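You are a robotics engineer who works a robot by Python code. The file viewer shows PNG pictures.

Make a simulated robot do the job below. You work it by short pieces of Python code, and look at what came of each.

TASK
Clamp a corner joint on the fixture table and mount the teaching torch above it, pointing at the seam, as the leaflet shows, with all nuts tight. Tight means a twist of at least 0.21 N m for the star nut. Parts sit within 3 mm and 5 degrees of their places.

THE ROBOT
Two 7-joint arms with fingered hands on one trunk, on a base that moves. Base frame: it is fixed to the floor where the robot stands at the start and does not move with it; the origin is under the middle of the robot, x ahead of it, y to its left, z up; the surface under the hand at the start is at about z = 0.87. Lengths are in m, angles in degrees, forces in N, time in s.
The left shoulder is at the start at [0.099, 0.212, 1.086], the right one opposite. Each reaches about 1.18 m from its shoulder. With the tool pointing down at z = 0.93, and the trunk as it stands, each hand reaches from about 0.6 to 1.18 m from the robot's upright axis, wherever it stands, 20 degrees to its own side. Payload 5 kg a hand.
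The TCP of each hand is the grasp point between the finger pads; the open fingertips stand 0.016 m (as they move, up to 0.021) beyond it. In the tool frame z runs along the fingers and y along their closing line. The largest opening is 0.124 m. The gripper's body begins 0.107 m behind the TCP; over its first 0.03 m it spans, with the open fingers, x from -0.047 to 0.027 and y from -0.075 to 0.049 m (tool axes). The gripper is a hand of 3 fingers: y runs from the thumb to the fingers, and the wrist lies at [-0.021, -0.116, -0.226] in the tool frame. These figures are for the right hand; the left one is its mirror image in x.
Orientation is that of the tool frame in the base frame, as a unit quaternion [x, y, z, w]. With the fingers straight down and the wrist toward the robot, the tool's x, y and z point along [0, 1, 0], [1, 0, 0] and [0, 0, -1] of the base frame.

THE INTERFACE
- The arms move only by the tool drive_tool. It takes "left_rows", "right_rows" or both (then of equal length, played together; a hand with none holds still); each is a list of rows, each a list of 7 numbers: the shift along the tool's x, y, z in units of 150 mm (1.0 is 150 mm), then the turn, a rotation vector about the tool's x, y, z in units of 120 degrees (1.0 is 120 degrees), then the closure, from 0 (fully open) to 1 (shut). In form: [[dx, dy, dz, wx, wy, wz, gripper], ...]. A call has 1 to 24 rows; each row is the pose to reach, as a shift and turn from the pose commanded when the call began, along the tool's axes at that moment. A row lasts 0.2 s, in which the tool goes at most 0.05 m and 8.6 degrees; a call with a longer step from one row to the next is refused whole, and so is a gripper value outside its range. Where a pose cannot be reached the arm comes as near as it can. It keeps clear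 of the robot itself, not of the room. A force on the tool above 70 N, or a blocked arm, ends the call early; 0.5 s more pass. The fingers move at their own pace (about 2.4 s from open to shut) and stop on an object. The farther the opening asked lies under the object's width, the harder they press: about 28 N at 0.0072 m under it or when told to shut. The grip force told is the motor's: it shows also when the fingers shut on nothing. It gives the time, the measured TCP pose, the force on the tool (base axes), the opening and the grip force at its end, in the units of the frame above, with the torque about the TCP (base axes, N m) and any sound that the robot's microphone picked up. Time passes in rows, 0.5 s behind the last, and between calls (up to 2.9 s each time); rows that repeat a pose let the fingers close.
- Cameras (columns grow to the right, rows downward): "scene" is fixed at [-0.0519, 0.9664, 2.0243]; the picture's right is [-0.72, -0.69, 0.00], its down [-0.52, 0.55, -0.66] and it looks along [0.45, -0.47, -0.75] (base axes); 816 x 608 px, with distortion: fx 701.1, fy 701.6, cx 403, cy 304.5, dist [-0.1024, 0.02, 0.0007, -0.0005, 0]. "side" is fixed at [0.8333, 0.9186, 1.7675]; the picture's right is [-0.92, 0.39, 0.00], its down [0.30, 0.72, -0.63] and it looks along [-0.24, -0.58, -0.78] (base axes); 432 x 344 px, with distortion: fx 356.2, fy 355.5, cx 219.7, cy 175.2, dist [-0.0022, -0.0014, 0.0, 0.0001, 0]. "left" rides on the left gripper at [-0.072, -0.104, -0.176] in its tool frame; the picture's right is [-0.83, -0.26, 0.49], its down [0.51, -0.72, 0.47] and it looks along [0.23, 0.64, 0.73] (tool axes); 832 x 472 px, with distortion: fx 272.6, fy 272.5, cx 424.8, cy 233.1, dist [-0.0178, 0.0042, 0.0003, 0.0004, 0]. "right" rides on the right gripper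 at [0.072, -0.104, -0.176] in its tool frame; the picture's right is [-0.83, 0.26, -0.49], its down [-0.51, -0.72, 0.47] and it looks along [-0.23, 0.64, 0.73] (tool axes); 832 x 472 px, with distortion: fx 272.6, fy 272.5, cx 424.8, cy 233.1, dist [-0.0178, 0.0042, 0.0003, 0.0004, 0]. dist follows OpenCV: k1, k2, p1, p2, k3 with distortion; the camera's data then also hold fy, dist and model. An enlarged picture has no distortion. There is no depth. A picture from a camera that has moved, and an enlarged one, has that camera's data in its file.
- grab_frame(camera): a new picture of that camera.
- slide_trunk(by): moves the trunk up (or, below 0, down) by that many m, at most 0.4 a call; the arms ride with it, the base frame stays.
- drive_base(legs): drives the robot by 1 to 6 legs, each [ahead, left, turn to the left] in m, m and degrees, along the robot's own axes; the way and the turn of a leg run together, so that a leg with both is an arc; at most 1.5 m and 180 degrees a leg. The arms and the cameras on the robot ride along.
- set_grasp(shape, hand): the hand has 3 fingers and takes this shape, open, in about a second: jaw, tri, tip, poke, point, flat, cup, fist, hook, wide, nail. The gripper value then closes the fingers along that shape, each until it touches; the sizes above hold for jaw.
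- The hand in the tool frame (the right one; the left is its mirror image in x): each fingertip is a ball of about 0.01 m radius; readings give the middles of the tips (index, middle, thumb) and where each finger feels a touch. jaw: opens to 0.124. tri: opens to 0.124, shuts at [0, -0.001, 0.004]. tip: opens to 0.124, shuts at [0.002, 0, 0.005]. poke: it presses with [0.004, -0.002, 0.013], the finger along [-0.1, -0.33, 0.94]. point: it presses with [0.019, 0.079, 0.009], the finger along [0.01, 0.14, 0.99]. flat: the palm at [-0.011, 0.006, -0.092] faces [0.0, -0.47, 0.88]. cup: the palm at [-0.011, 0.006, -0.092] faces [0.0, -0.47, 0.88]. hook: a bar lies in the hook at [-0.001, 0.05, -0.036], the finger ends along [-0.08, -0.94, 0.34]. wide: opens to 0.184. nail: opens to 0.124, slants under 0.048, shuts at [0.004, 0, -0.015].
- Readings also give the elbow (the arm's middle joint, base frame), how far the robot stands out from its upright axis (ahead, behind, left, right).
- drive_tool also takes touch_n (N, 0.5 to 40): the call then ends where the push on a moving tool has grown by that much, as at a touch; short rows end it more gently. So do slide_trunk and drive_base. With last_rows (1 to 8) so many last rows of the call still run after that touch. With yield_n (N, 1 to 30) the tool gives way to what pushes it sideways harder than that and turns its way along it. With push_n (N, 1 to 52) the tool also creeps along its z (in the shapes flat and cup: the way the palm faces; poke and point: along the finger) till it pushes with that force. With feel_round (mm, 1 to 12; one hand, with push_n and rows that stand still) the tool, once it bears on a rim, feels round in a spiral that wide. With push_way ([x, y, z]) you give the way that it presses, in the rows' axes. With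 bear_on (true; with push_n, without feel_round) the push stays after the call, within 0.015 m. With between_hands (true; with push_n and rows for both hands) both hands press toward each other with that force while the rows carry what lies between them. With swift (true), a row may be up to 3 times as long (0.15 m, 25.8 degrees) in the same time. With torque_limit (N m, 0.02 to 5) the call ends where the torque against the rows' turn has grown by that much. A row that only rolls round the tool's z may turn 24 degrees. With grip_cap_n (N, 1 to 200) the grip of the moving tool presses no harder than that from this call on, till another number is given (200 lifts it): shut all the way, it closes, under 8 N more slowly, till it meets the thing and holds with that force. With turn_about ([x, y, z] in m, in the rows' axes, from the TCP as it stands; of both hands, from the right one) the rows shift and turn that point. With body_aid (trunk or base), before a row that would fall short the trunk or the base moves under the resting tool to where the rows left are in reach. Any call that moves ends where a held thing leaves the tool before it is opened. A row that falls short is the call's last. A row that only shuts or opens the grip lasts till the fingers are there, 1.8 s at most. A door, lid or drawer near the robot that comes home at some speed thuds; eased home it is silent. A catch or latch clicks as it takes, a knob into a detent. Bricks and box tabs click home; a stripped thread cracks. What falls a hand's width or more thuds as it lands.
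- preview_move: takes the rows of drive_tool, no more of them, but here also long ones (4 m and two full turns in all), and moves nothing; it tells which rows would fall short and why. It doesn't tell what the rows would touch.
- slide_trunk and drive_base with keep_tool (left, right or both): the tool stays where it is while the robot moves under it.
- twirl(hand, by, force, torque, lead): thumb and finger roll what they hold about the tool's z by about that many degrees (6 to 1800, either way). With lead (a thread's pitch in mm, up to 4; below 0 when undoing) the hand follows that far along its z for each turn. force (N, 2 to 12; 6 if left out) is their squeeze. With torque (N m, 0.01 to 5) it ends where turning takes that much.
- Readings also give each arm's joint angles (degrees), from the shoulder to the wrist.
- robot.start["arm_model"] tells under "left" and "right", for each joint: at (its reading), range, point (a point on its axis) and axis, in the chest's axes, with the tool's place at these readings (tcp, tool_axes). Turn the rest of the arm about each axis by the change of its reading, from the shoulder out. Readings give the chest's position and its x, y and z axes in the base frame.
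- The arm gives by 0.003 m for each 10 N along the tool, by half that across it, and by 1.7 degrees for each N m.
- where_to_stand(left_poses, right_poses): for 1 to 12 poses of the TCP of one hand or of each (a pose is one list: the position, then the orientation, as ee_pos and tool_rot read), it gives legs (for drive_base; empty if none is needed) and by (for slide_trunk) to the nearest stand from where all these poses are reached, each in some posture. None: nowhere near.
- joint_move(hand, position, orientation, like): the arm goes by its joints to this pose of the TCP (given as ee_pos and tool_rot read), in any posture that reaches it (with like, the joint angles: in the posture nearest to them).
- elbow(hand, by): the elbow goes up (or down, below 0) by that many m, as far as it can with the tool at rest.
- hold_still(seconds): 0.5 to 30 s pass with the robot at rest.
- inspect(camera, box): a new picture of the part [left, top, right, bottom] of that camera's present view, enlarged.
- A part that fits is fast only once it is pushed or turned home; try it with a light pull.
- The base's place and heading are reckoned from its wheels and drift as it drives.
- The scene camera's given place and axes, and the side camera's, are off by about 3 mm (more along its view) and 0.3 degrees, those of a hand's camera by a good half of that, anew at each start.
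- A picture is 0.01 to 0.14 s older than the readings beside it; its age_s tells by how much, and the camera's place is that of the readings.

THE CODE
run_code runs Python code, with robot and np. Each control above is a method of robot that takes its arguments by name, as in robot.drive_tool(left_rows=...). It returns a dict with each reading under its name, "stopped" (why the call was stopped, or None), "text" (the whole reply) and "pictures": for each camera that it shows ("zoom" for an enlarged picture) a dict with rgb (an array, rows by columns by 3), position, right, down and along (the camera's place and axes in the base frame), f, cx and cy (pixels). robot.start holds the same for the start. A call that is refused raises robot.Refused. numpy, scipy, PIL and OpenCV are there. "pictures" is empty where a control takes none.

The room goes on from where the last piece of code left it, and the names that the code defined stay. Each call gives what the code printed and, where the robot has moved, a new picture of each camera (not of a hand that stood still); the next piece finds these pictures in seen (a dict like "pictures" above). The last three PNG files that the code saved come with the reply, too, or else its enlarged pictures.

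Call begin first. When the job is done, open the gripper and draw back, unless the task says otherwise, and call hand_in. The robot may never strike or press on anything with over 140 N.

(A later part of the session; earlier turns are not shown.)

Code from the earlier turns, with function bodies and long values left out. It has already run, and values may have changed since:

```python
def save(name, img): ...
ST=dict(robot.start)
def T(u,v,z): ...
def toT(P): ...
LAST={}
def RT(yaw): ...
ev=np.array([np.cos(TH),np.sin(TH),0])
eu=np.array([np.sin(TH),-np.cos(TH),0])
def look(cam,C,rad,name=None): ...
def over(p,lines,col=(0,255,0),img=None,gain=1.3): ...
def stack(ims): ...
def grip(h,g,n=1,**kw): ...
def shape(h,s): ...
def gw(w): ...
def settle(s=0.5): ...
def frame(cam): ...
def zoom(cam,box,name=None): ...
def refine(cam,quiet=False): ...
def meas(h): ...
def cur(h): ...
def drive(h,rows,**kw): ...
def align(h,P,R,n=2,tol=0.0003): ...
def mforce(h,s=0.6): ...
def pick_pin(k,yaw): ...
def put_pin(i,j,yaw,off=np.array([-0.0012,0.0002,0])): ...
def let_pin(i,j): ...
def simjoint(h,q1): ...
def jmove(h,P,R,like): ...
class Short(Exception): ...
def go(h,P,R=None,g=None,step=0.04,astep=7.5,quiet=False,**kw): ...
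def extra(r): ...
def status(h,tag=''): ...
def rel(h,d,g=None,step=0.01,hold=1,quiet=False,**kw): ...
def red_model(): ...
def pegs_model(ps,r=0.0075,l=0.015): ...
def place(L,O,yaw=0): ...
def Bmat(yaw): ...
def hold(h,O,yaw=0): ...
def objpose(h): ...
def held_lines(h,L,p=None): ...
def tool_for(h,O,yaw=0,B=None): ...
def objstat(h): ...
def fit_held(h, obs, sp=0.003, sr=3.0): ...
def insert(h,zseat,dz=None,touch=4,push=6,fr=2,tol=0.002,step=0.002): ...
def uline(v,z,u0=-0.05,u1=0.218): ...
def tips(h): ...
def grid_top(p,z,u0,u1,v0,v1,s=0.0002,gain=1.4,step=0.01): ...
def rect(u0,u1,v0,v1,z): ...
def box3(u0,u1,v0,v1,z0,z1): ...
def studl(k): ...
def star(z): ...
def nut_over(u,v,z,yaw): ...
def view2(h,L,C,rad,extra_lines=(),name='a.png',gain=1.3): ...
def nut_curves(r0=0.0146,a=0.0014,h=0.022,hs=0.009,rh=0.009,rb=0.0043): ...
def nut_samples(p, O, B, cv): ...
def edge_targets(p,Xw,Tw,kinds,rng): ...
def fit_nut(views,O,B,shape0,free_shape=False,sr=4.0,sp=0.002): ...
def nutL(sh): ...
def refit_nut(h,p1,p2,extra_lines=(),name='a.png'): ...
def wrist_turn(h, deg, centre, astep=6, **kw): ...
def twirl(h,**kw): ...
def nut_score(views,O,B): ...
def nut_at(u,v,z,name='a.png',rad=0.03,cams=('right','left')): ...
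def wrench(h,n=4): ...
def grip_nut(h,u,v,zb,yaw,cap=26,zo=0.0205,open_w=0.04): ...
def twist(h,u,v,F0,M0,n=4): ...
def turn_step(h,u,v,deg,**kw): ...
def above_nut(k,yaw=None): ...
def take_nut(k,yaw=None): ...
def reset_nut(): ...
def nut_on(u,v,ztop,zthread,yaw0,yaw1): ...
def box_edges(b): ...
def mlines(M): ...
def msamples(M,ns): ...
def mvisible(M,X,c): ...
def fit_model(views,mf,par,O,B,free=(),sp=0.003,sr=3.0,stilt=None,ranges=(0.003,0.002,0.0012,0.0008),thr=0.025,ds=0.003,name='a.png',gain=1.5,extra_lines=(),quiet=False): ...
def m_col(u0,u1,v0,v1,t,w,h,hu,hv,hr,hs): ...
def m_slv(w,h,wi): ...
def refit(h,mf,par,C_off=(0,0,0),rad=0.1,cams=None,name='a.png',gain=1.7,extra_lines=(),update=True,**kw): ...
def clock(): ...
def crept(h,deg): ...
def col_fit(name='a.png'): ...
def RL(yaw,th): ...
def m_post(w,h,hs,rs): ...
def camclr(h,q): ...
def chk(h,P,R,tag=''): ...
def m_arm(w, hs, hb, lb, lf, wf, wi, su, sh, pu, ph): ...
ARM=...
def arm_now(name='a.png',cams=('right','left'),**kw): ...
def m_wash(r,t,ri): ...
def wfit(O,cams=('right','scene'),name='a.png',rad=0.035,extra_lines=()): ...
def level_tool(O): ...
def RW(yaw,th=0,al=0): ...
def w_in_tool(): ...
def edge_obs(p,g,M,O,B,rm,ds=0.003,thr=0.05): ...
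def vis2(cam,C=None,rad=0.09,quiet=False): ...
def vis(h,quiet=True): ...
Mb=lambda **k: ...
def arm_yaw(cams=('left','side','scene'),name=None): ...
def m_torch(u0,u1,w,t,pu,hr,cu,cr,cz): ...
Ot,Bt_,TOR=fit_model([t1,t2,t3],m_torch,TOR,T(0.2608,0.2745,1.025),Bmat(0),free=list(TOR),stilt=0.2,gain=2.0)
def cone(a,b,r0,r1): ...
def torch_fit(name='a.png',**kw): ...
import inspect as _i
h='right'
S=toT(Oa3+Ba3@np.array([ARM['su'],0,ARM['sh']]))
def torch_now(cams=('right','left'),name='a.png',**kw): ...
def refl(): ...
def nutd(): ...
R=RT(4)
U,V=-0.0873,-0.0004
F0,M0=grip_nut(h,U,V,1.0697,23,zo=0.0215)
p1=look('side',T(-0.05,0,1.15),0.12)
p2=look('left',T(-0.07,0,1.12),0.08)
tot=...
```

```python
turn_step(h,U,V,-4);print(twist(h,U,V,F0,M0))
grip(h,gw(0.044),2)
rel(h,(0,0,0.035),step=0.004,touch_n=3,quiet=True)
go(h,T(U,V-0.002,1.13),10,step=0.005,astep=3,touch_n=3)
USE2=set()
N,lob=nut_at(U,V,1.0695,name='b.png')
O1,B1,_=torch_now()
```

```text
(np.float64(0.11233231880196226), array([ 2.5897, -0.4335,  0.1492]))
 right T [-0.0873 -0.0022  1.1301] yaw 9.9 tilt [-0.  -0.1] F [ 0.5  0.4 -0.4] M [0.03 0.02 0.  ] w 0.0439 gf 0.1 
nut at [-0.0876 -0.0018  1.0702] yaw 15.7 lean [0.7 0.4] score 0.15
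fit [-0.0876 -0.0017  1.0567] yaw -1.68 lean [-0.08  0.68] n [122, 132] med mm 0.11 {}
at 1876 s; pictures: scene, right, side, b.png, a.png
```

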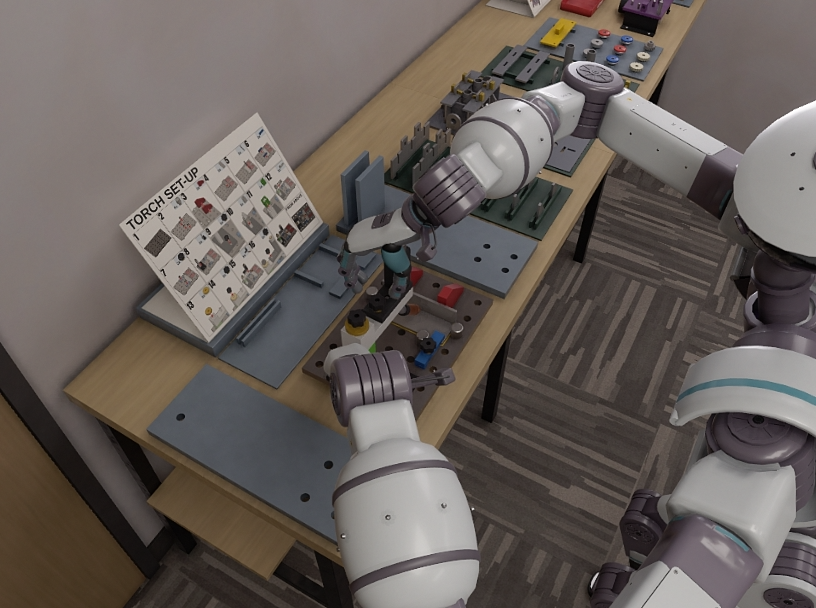

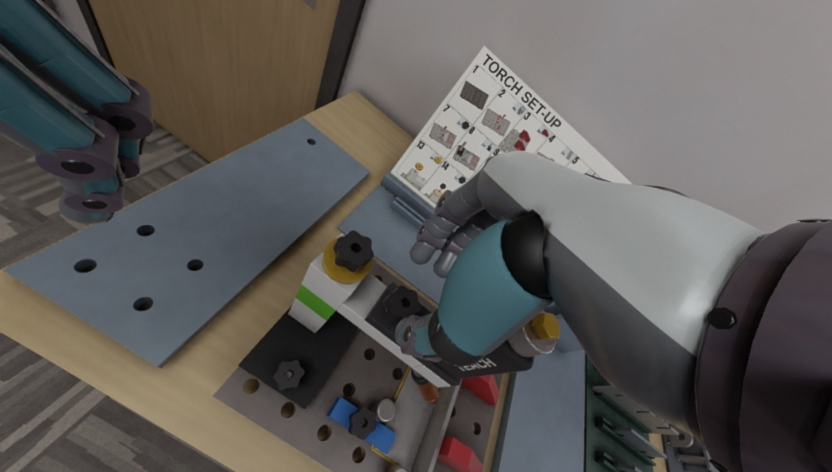

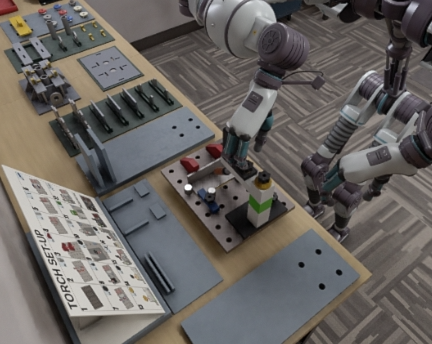

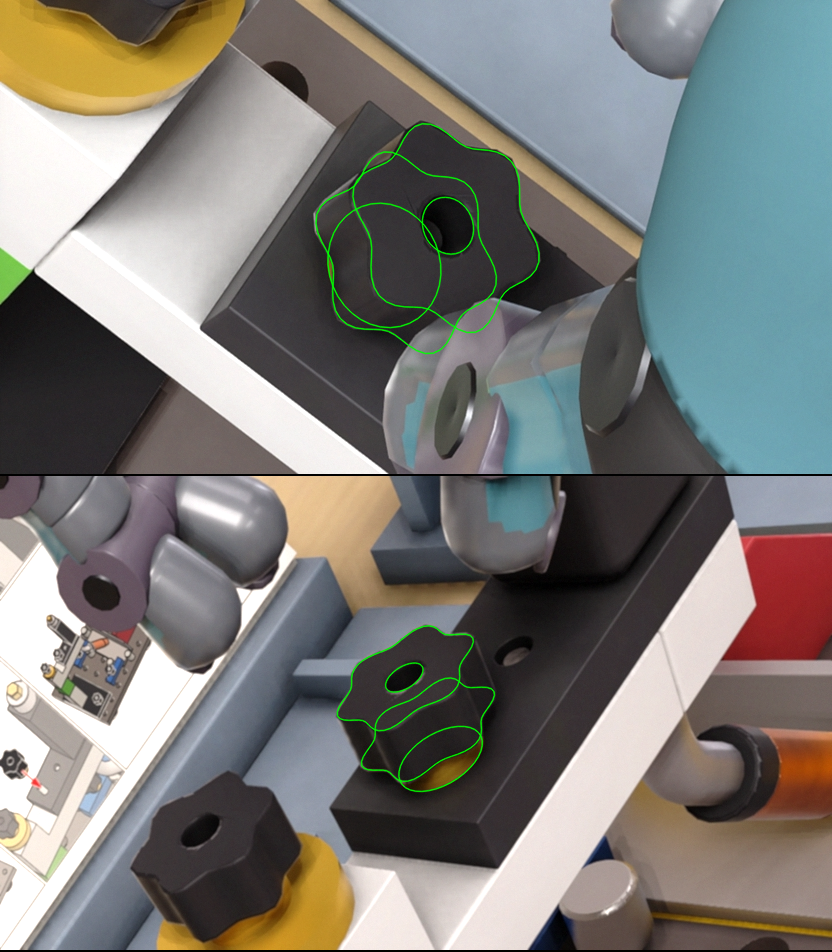

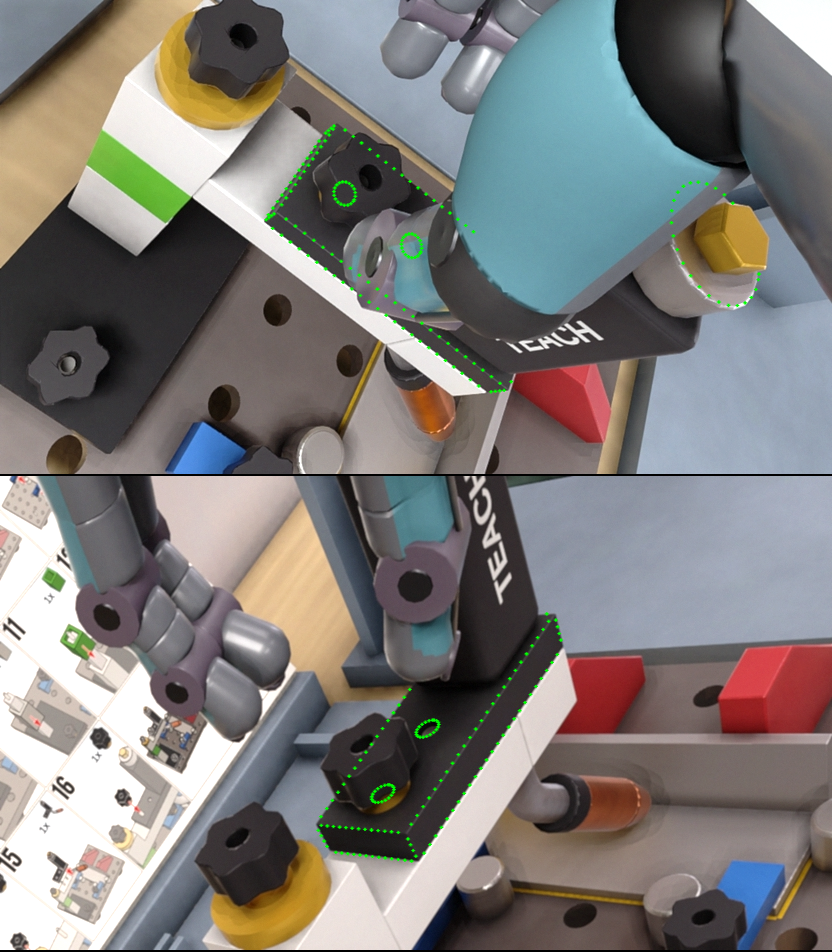

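```python
U,V=-0.0876,-0.0016
F0,M0=grip_nut(h,U,V,1.0699,16,zo=0.0215)
tot=0
for k in range(16):
    tq,F=twist(h,U,V,F0,M0)
    print(tot,round(tq,3),np.round(F,1),ST['right_grip_width'])
    if tq>=0.30 or tot>=34:break
    if np.linalg.norm(F)>2.0:rel(h,np.clip(F*np.array([0.00018,0.00018,0.0002]),-0.001,0.001),quiet=True)
    s=4 if tq<0.25 else 2
    turn_step(h,U,V,s,dz=-0.002*s/360);tot+=s
print('again',twist(h,U,V,F0,M0,8))
status(h);print(LAST['r'].get('right_touch'))
```

```text
aligned right T [-0.0866 -0.0034  1.1192] yaw 15.9 tilt [-0.1  0.1] F [-0.9 -0.2  0.5] M [ 0.02  0.   -0.02] w 0.0414 gf 0.3 
[[0.0118, 0.021, 0.0049], [-0.0136, 0.0213, 0.0051], [0.0012, -0.0212, 0.003]] [[0.0092, 0.014, 0.0054], [-0.0102, 0.0158, 0.005], [-0.0006, -0.0127, 0.0031]]
gripped F [-0.5563 -0.2804 -0.2067] M [ 0.0279 -0.012  -0.0033]
 right T [-0.0867 -0.0034  1.0907] yaw 15.9 tilt [-0.1  0.1] F [-0.4 -0.5  0.9] M [ 0.04 -0.01  0.02] w 0.0237 gf 18.4 
0 0.005 [-0.6  0.   0. ] 0.0233
4 0.049 [-4.3 -1.8 -0.2] 0.0219
8 0.158 [-2.2  2.5 -0.1] 0.022
12 0.241 [-2.  -0.9 -0. ] 0.0227
16 0.251 [-3.8  0.4 -0. ] 0.0219
18 0.274 [-2.7  1.2 -0.1] 0.0218
20 0.272 [ 0.2 -0.2 -0.1] 0.0218
22 0.294 [ 0.  -0.1 -0.1] 0.0218
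24 0.222 [ 0.1 -0.4  0.1] 0.0211
28 0.291 [-2.   1.2  0.1] 0.0211
30 0.277 [-2.1 -1.5 -0.5] 0.021
32 0.304 [-1.7  1.7 -0. ] 0.021
again (np.float64(0.29324321760306815), array([-1.248 ,  1.5623, -0.1579]))
 right T [-0.0911 -0.0023  1.0903] yaw -15.9 tilt [-0.   0.2] F [-1.9  2.   0.5] M [ 0.06 -0.02  0.3 ] w 0.0213 gf 25.8 
[[0.0071, 0.0116, 0.0048], [-0.0113, 0.0157, 0.0052], [-0.0014, -0.0135, 0.0034]]
at 1928 s; pictures: scene, right, side, 3656_zoom.png, 3659_zoom.png, 3662_zoom.png
```

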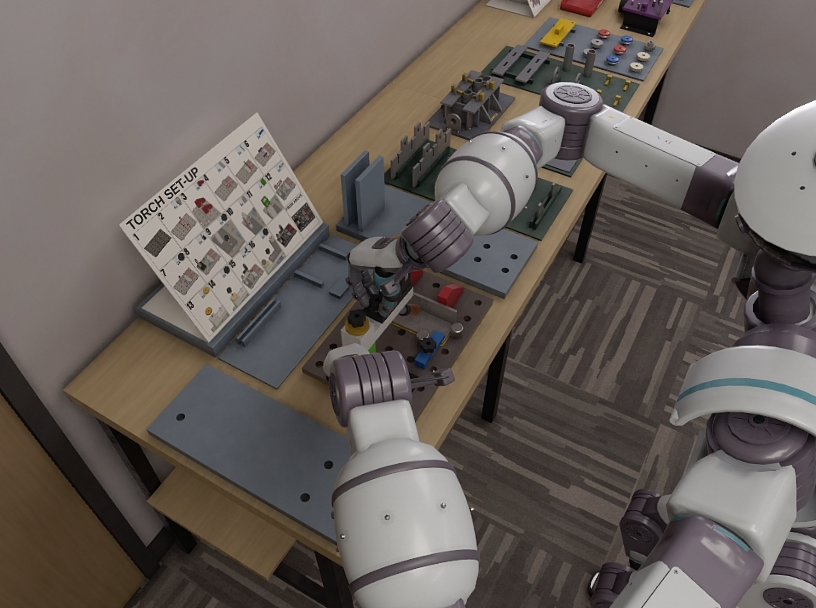

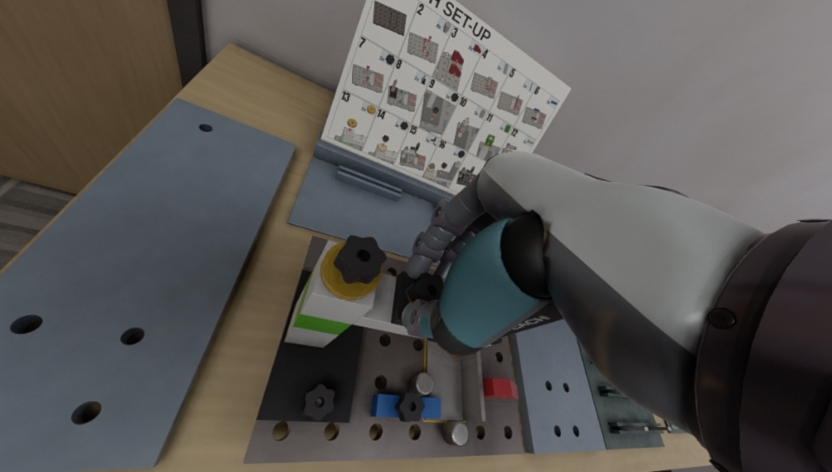

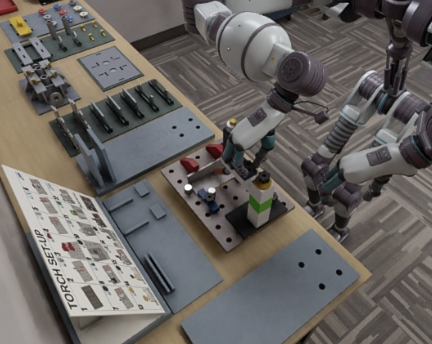

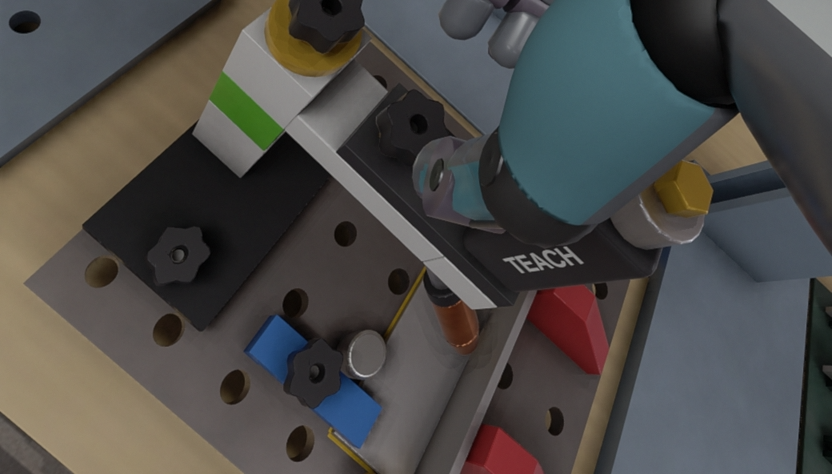

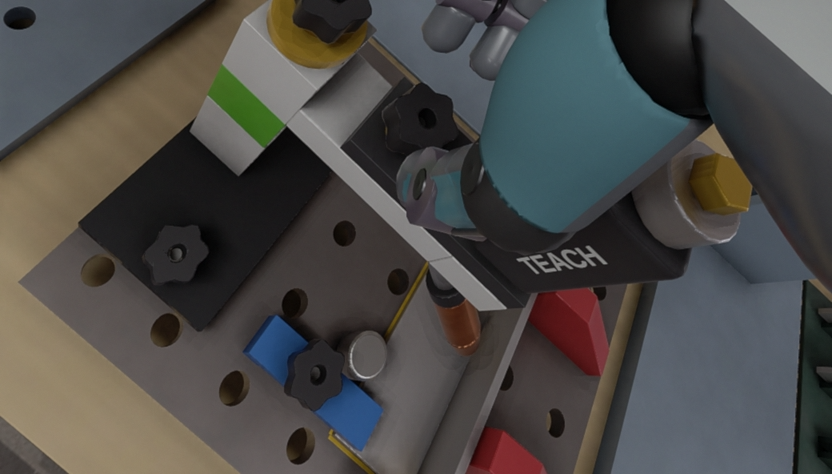

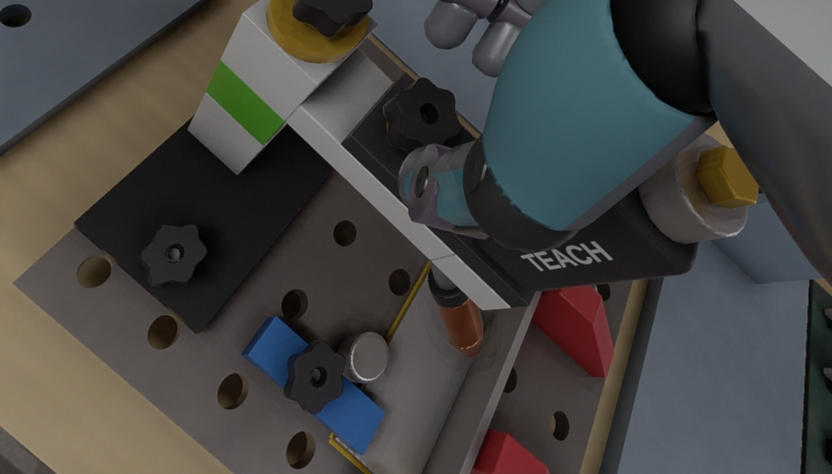

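```python
turn_step(h,U,V,-6);print(twist(h,U,V,F0,M0))
grip(h,gw(0.048),2)
rel(h,(0.002,0,0.035),step=0.004,touch_n=3,quiet=True)
go(h,T(U,V-0.002,1.13),5,step=0.005,astep=3,touch_n=3)
go(h,T(U,V-0.002,1.225),5,step=0.008,astep=3,touch_n=3)
go(h,T(-0.02,0.0,1.235),0,step=0.01)
N,lob=nut_at(U,V,1.0695,name='b.png')
O1,B1,_=torch_now()
print(arm_yaw(cams=('right','left')))
```

```text
(np.float64(0.15213100478551853), array([-0.7658,  1.6022, -0.1692]))
 right T [-0.0875 -0.0035  1.1301] yaw 5.0 tilt [0. 0.] F [-0.3 -0.4 -0.2] M [-0.01  0.    0.04] w 0.0470 gf 0.1 
 right T [-0.0876 -0.0031  1.225 ] yaw 5.0 tilt [0. 0.] F [-0.9 -0.5 -0.5] M [ 0.01 -0.01 -0.01] w 0.0470 gf 0.1 
 right T [-0.02   -0.0001  1.2351] yaw 0.0 tilt [-0.1 -0. ] F [-0.9 -0.3  0.2] M [ 0.03 -0.04  0.  ] w 0.0470 gf 0.1 
nut at [-0.0868 -0.0014  1.0696] yaw 0.4 lean [-0.1  0.2] score 0.11
fit [-0.0873 -0.0015  1.0564] yaw -1.80 lean [-0.13  0.61] n [142, 131] med mm 0.12 {}
(np.float64(-1.7612648381206109), array([-0.15  ,  0.0003,  1.0324]))
at 1944 s; pictures: scene, right, side, b.png, a.png
```

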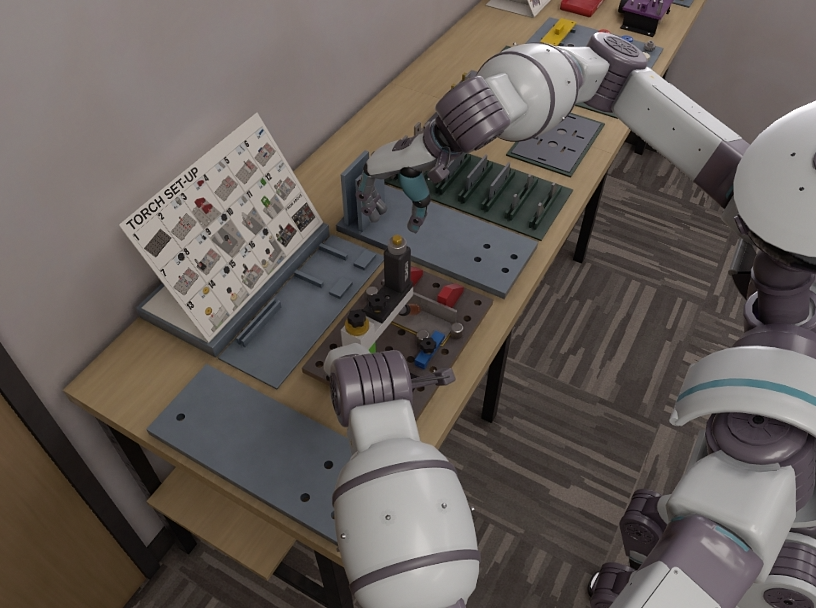

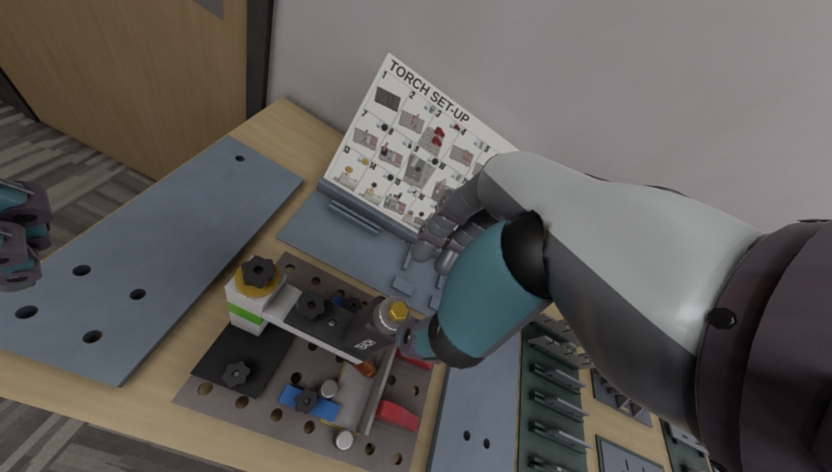

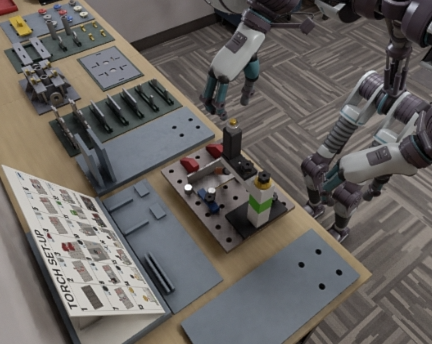

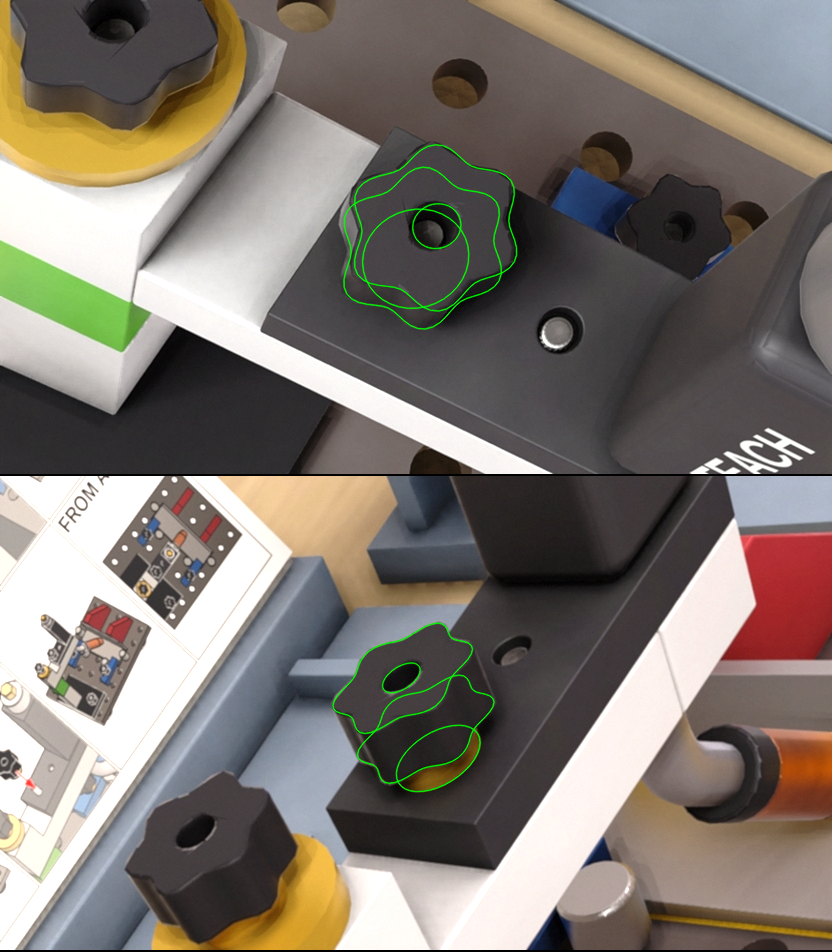

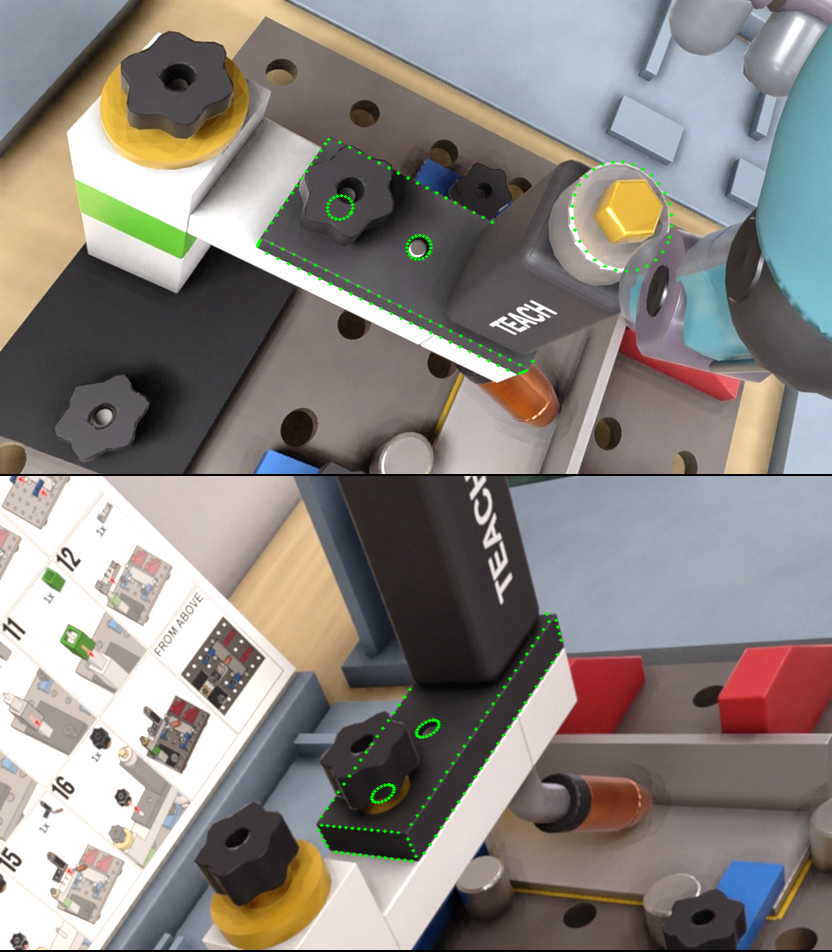

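```python
Oa3,Ba3=T(-0.15,0.0003,1.0324),Bmat(-1.76)
Ot,Bt_=O1.copy(),Bmat(-1.8)
def yaws(cams=('right','left'),name=None):
    global Oa3,Ba3,Ot,Bt_
    for c in cams:
        if c in('left','right'):vis(c)
    ps=[look(c,T(-0.07,0,1.07),0.095) for c in cams]
    Oa,Ba,_=fit_model(ps,m_arm,ARM,Oa3,Ba3,name=None,quiet=True)
    O,B,_=fit_model(ps,m_torch,TOR,Ot,Bt_,name=name,quiet=True,gain=1.8)
    yw=lambda B:np.degrees(np.arctan2(B[:,0]@ev,B[:,0]@eu))
    Oa3,Ba3,Ot,Bt_=Oa,Bmat(yw(Ba)),O,Bmat(yw(B))
    ln=lambda B:np.round(np.degrees([B[:,2]@eu,B[:,2]@ev]),2)
    print('   arm',toT(Oa),'%.2f'%yw(Ba),ln(Ba),'torch',toT(O),'%.2f'%yw(B),ln(B))
    return yw(Ba),yw(B)
grip(h,gw(0.062),2)
go(h,T(-0.019,-0.0035,1.21),0,step=0.01,quiet=True);vis(h)
r=go(h,T(-0.019,-0.0035,1.132),0,step=0.005,touch_n=2.5)
yaws(name='a.png');Fz=mforce(h,1.0);print(Fz)
r=rel(h,(0,0.016,0),step=0.001,touch_n=1.5);print(mforce(h)-Fz,r.get('right_touch'))
yaws(name='a.png')
```

```text
right T [-0.019  -0.0038  1.132 ] yaw 0.0 tilt [-0. -0.] F [ 0.2 -0.1  0.7] M [-0.02  0.01  0.02] w 0.0597 gf 0.1 
   arm [-0.1497  0.0004  1.0324] -1.84 [-0.23  0.82] torch [-0.0872 -0.0015  1.0568] -1.79 [-0.23 -0.33]
[-0.1802 -0.3985 -0.05  ]
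 right T [-0.0193  0.0121  1.1324] yaw 0.1 tilt [-0.2 -0.2] F [ 0.1 -1.   0.3] M [0.   0.   0.01] w 0.0601 gf 0.1 
[ 0.0741 -0.3271  0.14  ] [None, None, [-0.0002, -0.0322, 0.004]]
   arm [-0.1499  0.0001  1.0326] -1.47 [-0.24  0.81] torch [-0.0875 -0.0015  1.0569] -1.38 [0.01 0.41]
at 1955 s; pictures: scene, right, side, a.png
```

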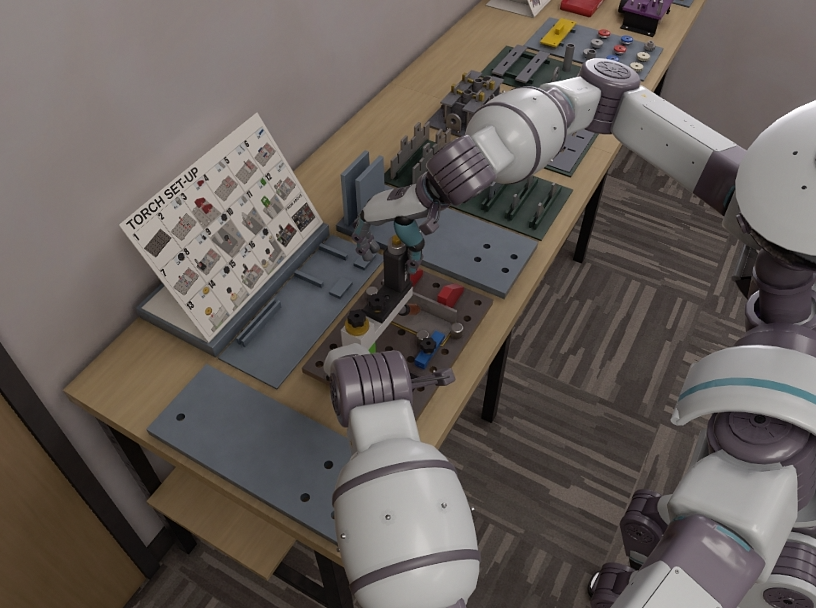

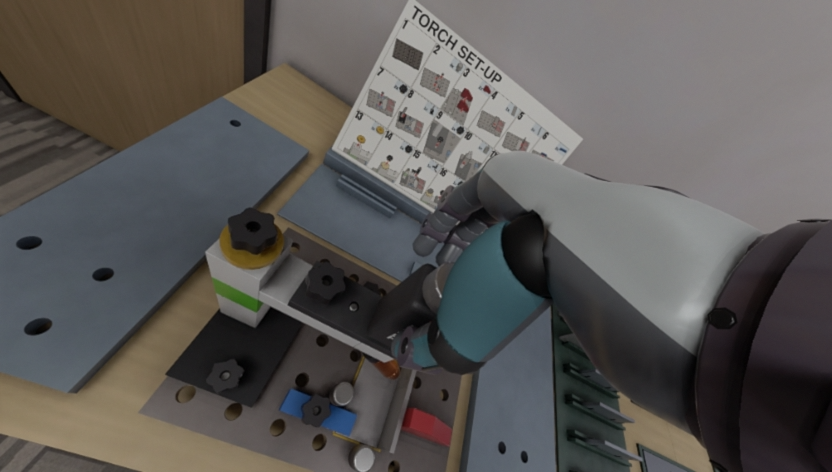

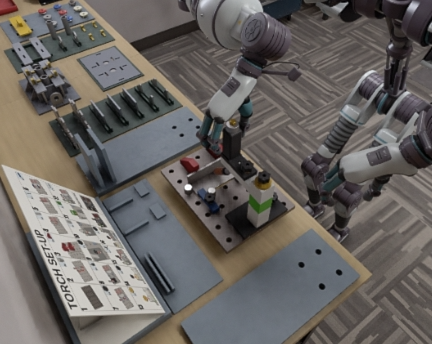

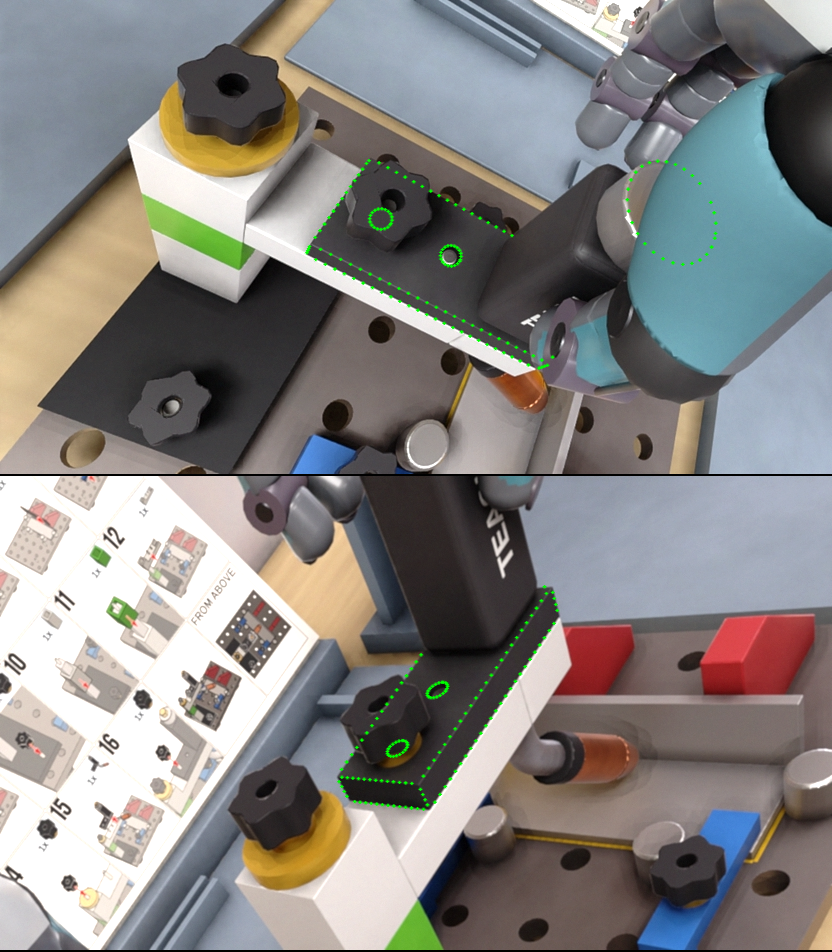

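```python
for k in range(14):
    r=rel(h,(0,0.001,0),quiet=True);F=mforce(h)-Fz;print(k,np.round(F,1),np.round(toT(cur(h)[0]),4),r.get('right_touch'))
    a,b=yaws()
    if a>0.35 or abs(F[1])>7:break
yaws(name='a.png')
```

```text
0 [ 0.4 -1.  -0.1] [-0.0194  0.012   1.1323] [None, None, [0.0002, -0.0332, 0.0035]]
   arm [-0.1497  0.0001  1.0324] -1.35 [-0.32  0.85] torch [-0.0873 -0.0013  1.0567] -1.28 [-0.02  0.39]
1 [ 0.5 -2.6 -0.2] [-0.0189  0.0131  1.1325] [None, None, [-0.0004, -0.0337, 0.0029]]
   arm [-0.1499  0.0003  1.0325] -1.05 [-0.22  0.74] torch [-0.0874 -0.0009  1.0567] -1.01 [-0.27 -0.25]
2 [ 0.3 -3.1  0.1] [-0.0198  0.0141  1.1323] [None, None, [-0.0004, -0.0331, 0.0031]]
   arm [-0.1499  0.0003  1.0325] -0.95 [-0.23  0.83] torch [-0.0874 -0.0008  1.0567] -0.79 [0.1  0.48]
3 [ 0.6 -3.  -0. ] [-0.0193  0.0142  1.1324] [None, None, [0.0008, -0.0325, 0.0043]]
   arm [-0.1499  0.0001  1.0326] -0.69 [-0.29  0.88] torch [-0.0874 -0.0005  1.0568] -0.64 [-0.25 -0.26]
4 [ 1.2 -3.9 -0.3] [-0.0196  0.0149  1.1326] [None, None, [0.0005, -0.0336, 0.0027]]
   arm [-0.1498 -0.0001  1.0328] -0.45 [-0.29  0.89] torch [-0.0875 -0.0006  1.0569] -0.36 [-0.02  0.42]
5 [ 1.1 -5.1 -0.2] [-0.0195  0.0154  1.132 ] [None, None, [0.0, -0.0335, 0.0049]]
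   arm [-0.1499  0.0002  1.0325] -0.20 [-0.21  0.92] torch [-0.0874  0.0001  1.0566] -0.13 [-0.21 -0.06]
6 [ 0.7 -5.9 -0.5] [-0.0193  0.0165  1.1327] [None, None, [-0.0004, -0.0345, 0.0029]]
   arm [-0.1499  0.      1.0325] 0.14 [-0.29  1.03] torch [-0.0874  0.0003  1.0566] 0.25 [-0.35 -0.15]
7 [ 1.3 -6.9 -0.7] [-0.0197  0.0174  1.1326] [None, None, [-0.0007, -0.0337, 0.0042]]
   arm [-0.1499 -0.0002  1.0327] 0.54 [-0.23  1.06] torch [-0.0874  0.0007  1.0565] 0.70 [-0.24 -0.37]
   arm [-0.1498 -0.0001  1.0326] 0.50 [-0.34  1.07] torch [-0.0875  0.0006  1.0567] 0.67 [-0.04  0.5 ]
at 1965 s; pictures: scene, right, side, a.png
```

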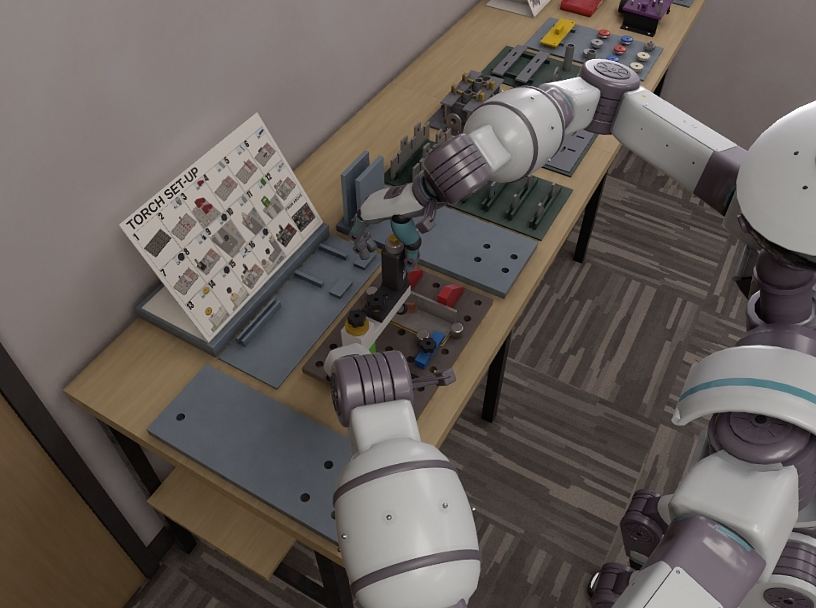

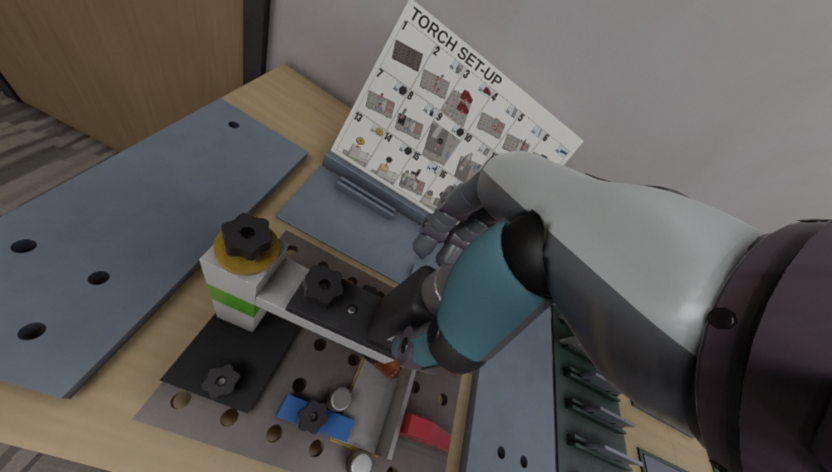

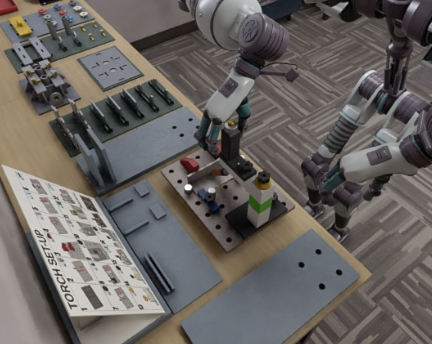

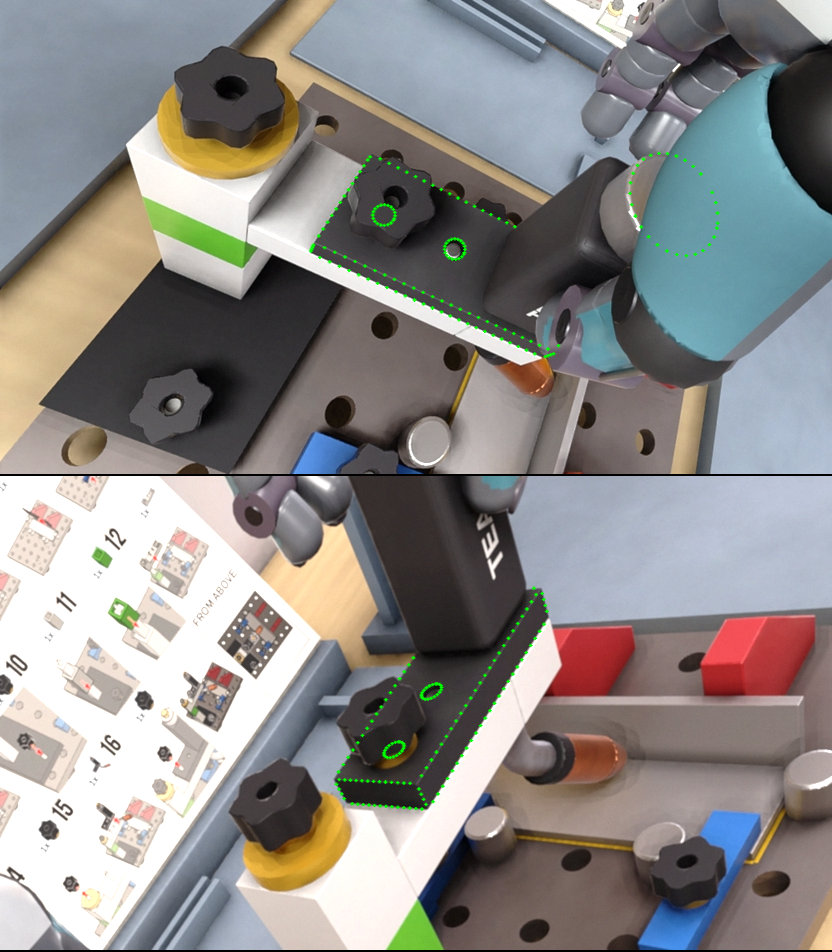

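```python
for k in range(5):
    r=rel(h,(0,-0.002,0),step=0.001,quiet=True);F=mforce(h)-Fz;print(k,np.round(F,1),r.get('right_touch'))
    a,b=yaws()
settle(5);yaws(name='a.png')
```

```text
0 [ 2.5 -5.4 -0.9] [None, None, [0.0, -0.032, 0.0031]]
   arm [-0.1499 -0.0001  1.0325] 0.61 [-0.37  0.97] torch [-0.0876  0.0007  1.0568] 0.75 [-0.06  0.48]
1 [ 1.5 -2.5 -0.2] [None, None, [-0.0004, -0.031, 0.004]]
   arm [-0.15   -0.0002  1.0326] 0.61 [-0.26  0.99] torch [-0.0876  0.0005  1.0569] 0.73 [-0.07  0.34]
2 [ 0.1 -0.1  0.1] [None, None, [0.0018, -0.0312, 0.004]]
   arm [-0.1499 -0.      1.0326] 0.48 [-0.22  0.91] torch [-0.0875  0.0005  1.0568] 0.64 [0.   0.37]
3 [-0. -0. -0.] None
   arm [-0.1498  0.0001  1.0325] 0.47 [-0.18  1.03] torch [-0.0872  0.0007  1.0566] 0.39 [-0.46  0.03]
4 [0.3 0.3 0.2] None
   arm [-0.1498  0.0003  1.0324] 0.43 [-0.2   0.96] torch [-0.0874  0.0007  1.0567] 0.61 [0.17 0.52]
   arm [-0.15    0.0002  1.0325] 0.44 [-0.2   0.87] torch [-0.0875  0.0007  1.0567] 0.62 [0.14 0.56]
at 1977 s; pictures: scene, right, side, a.png
```

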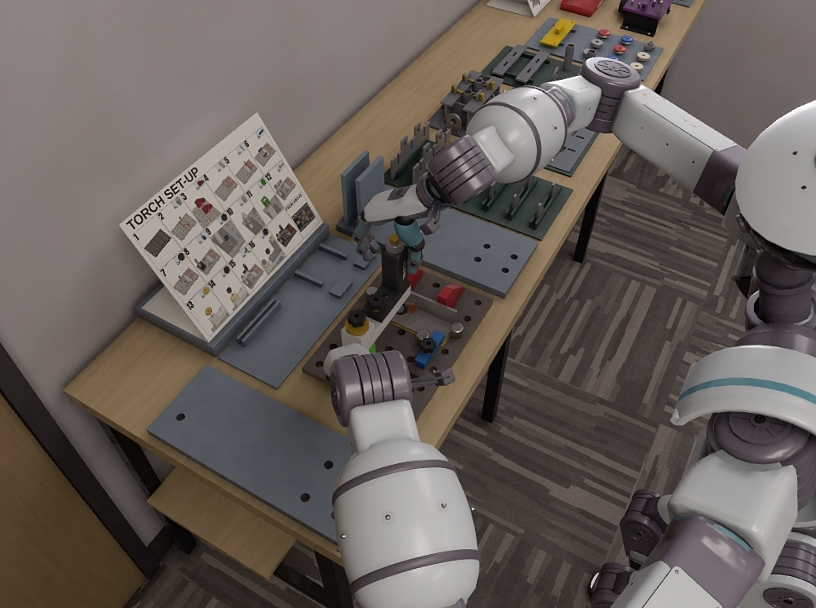

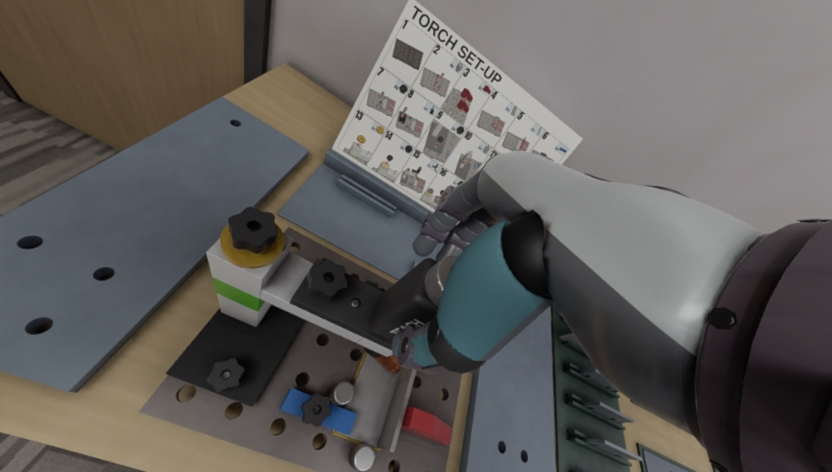

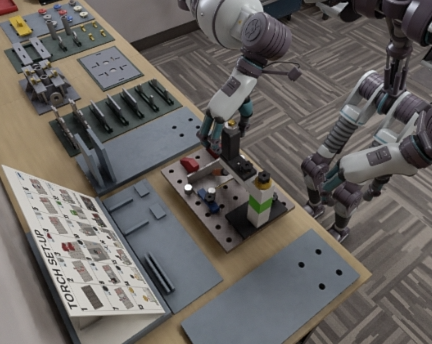

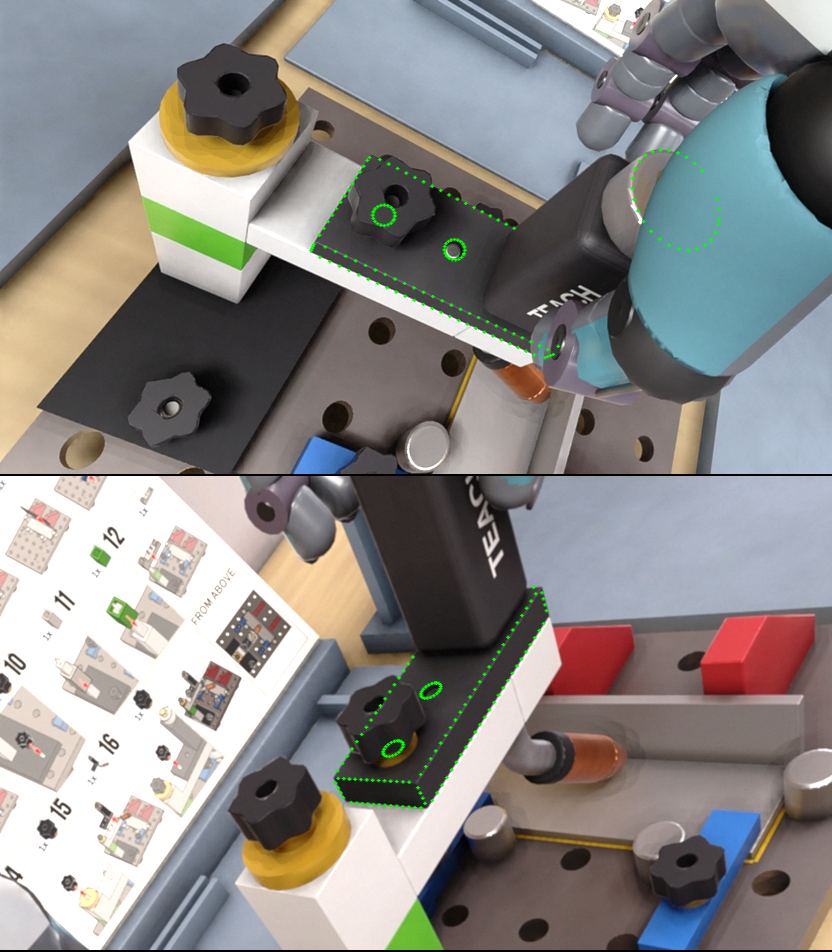

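```python
go(h,T(-0.019,0.002,1.132),0,step=0.002,touch_n=2.5,quiet=True)
go(h,T(-0.019,0.002,1.235),0,step=0.006,touch_n=2.5,quiet=True)
go(h,T(-0.10,-0.02,1.235),20,step=0.02,quiet=True)
go(h,T(-0.14,-0.01,1.19),42,step=0.01)
print(nut_at(-0.15,0,1.0906,name='a.png'))
print(nut_at(-0.125,-0.075,0.9177,name='b.png'))
```

```text
right T [-0.1403 -0.0104  1.1901] yaw 42.0 tilt [0.  0.1] F [ 0.1  0.8 -0.3] M [-0.   -0.02  0.02] w 0.0625 gf 0.0 
nut at [-0.1504  0.      1.0906] yaw 14.8 lean [0.6 0.3] score 0.23
(array([-0.1504,  0.    ,  1.0906]), np.float64(14.775632255811404))
nut at [-0.125  -0.0738  0.9165] yaw 42.4 lean [ 1.6 -1.7] score 0.02
(array([-0.125 , -0.0738,  0.9165]), np.float64(42.3656325659223))
at 1986 s; pictures: scene, right, side, a.png, b.png
```

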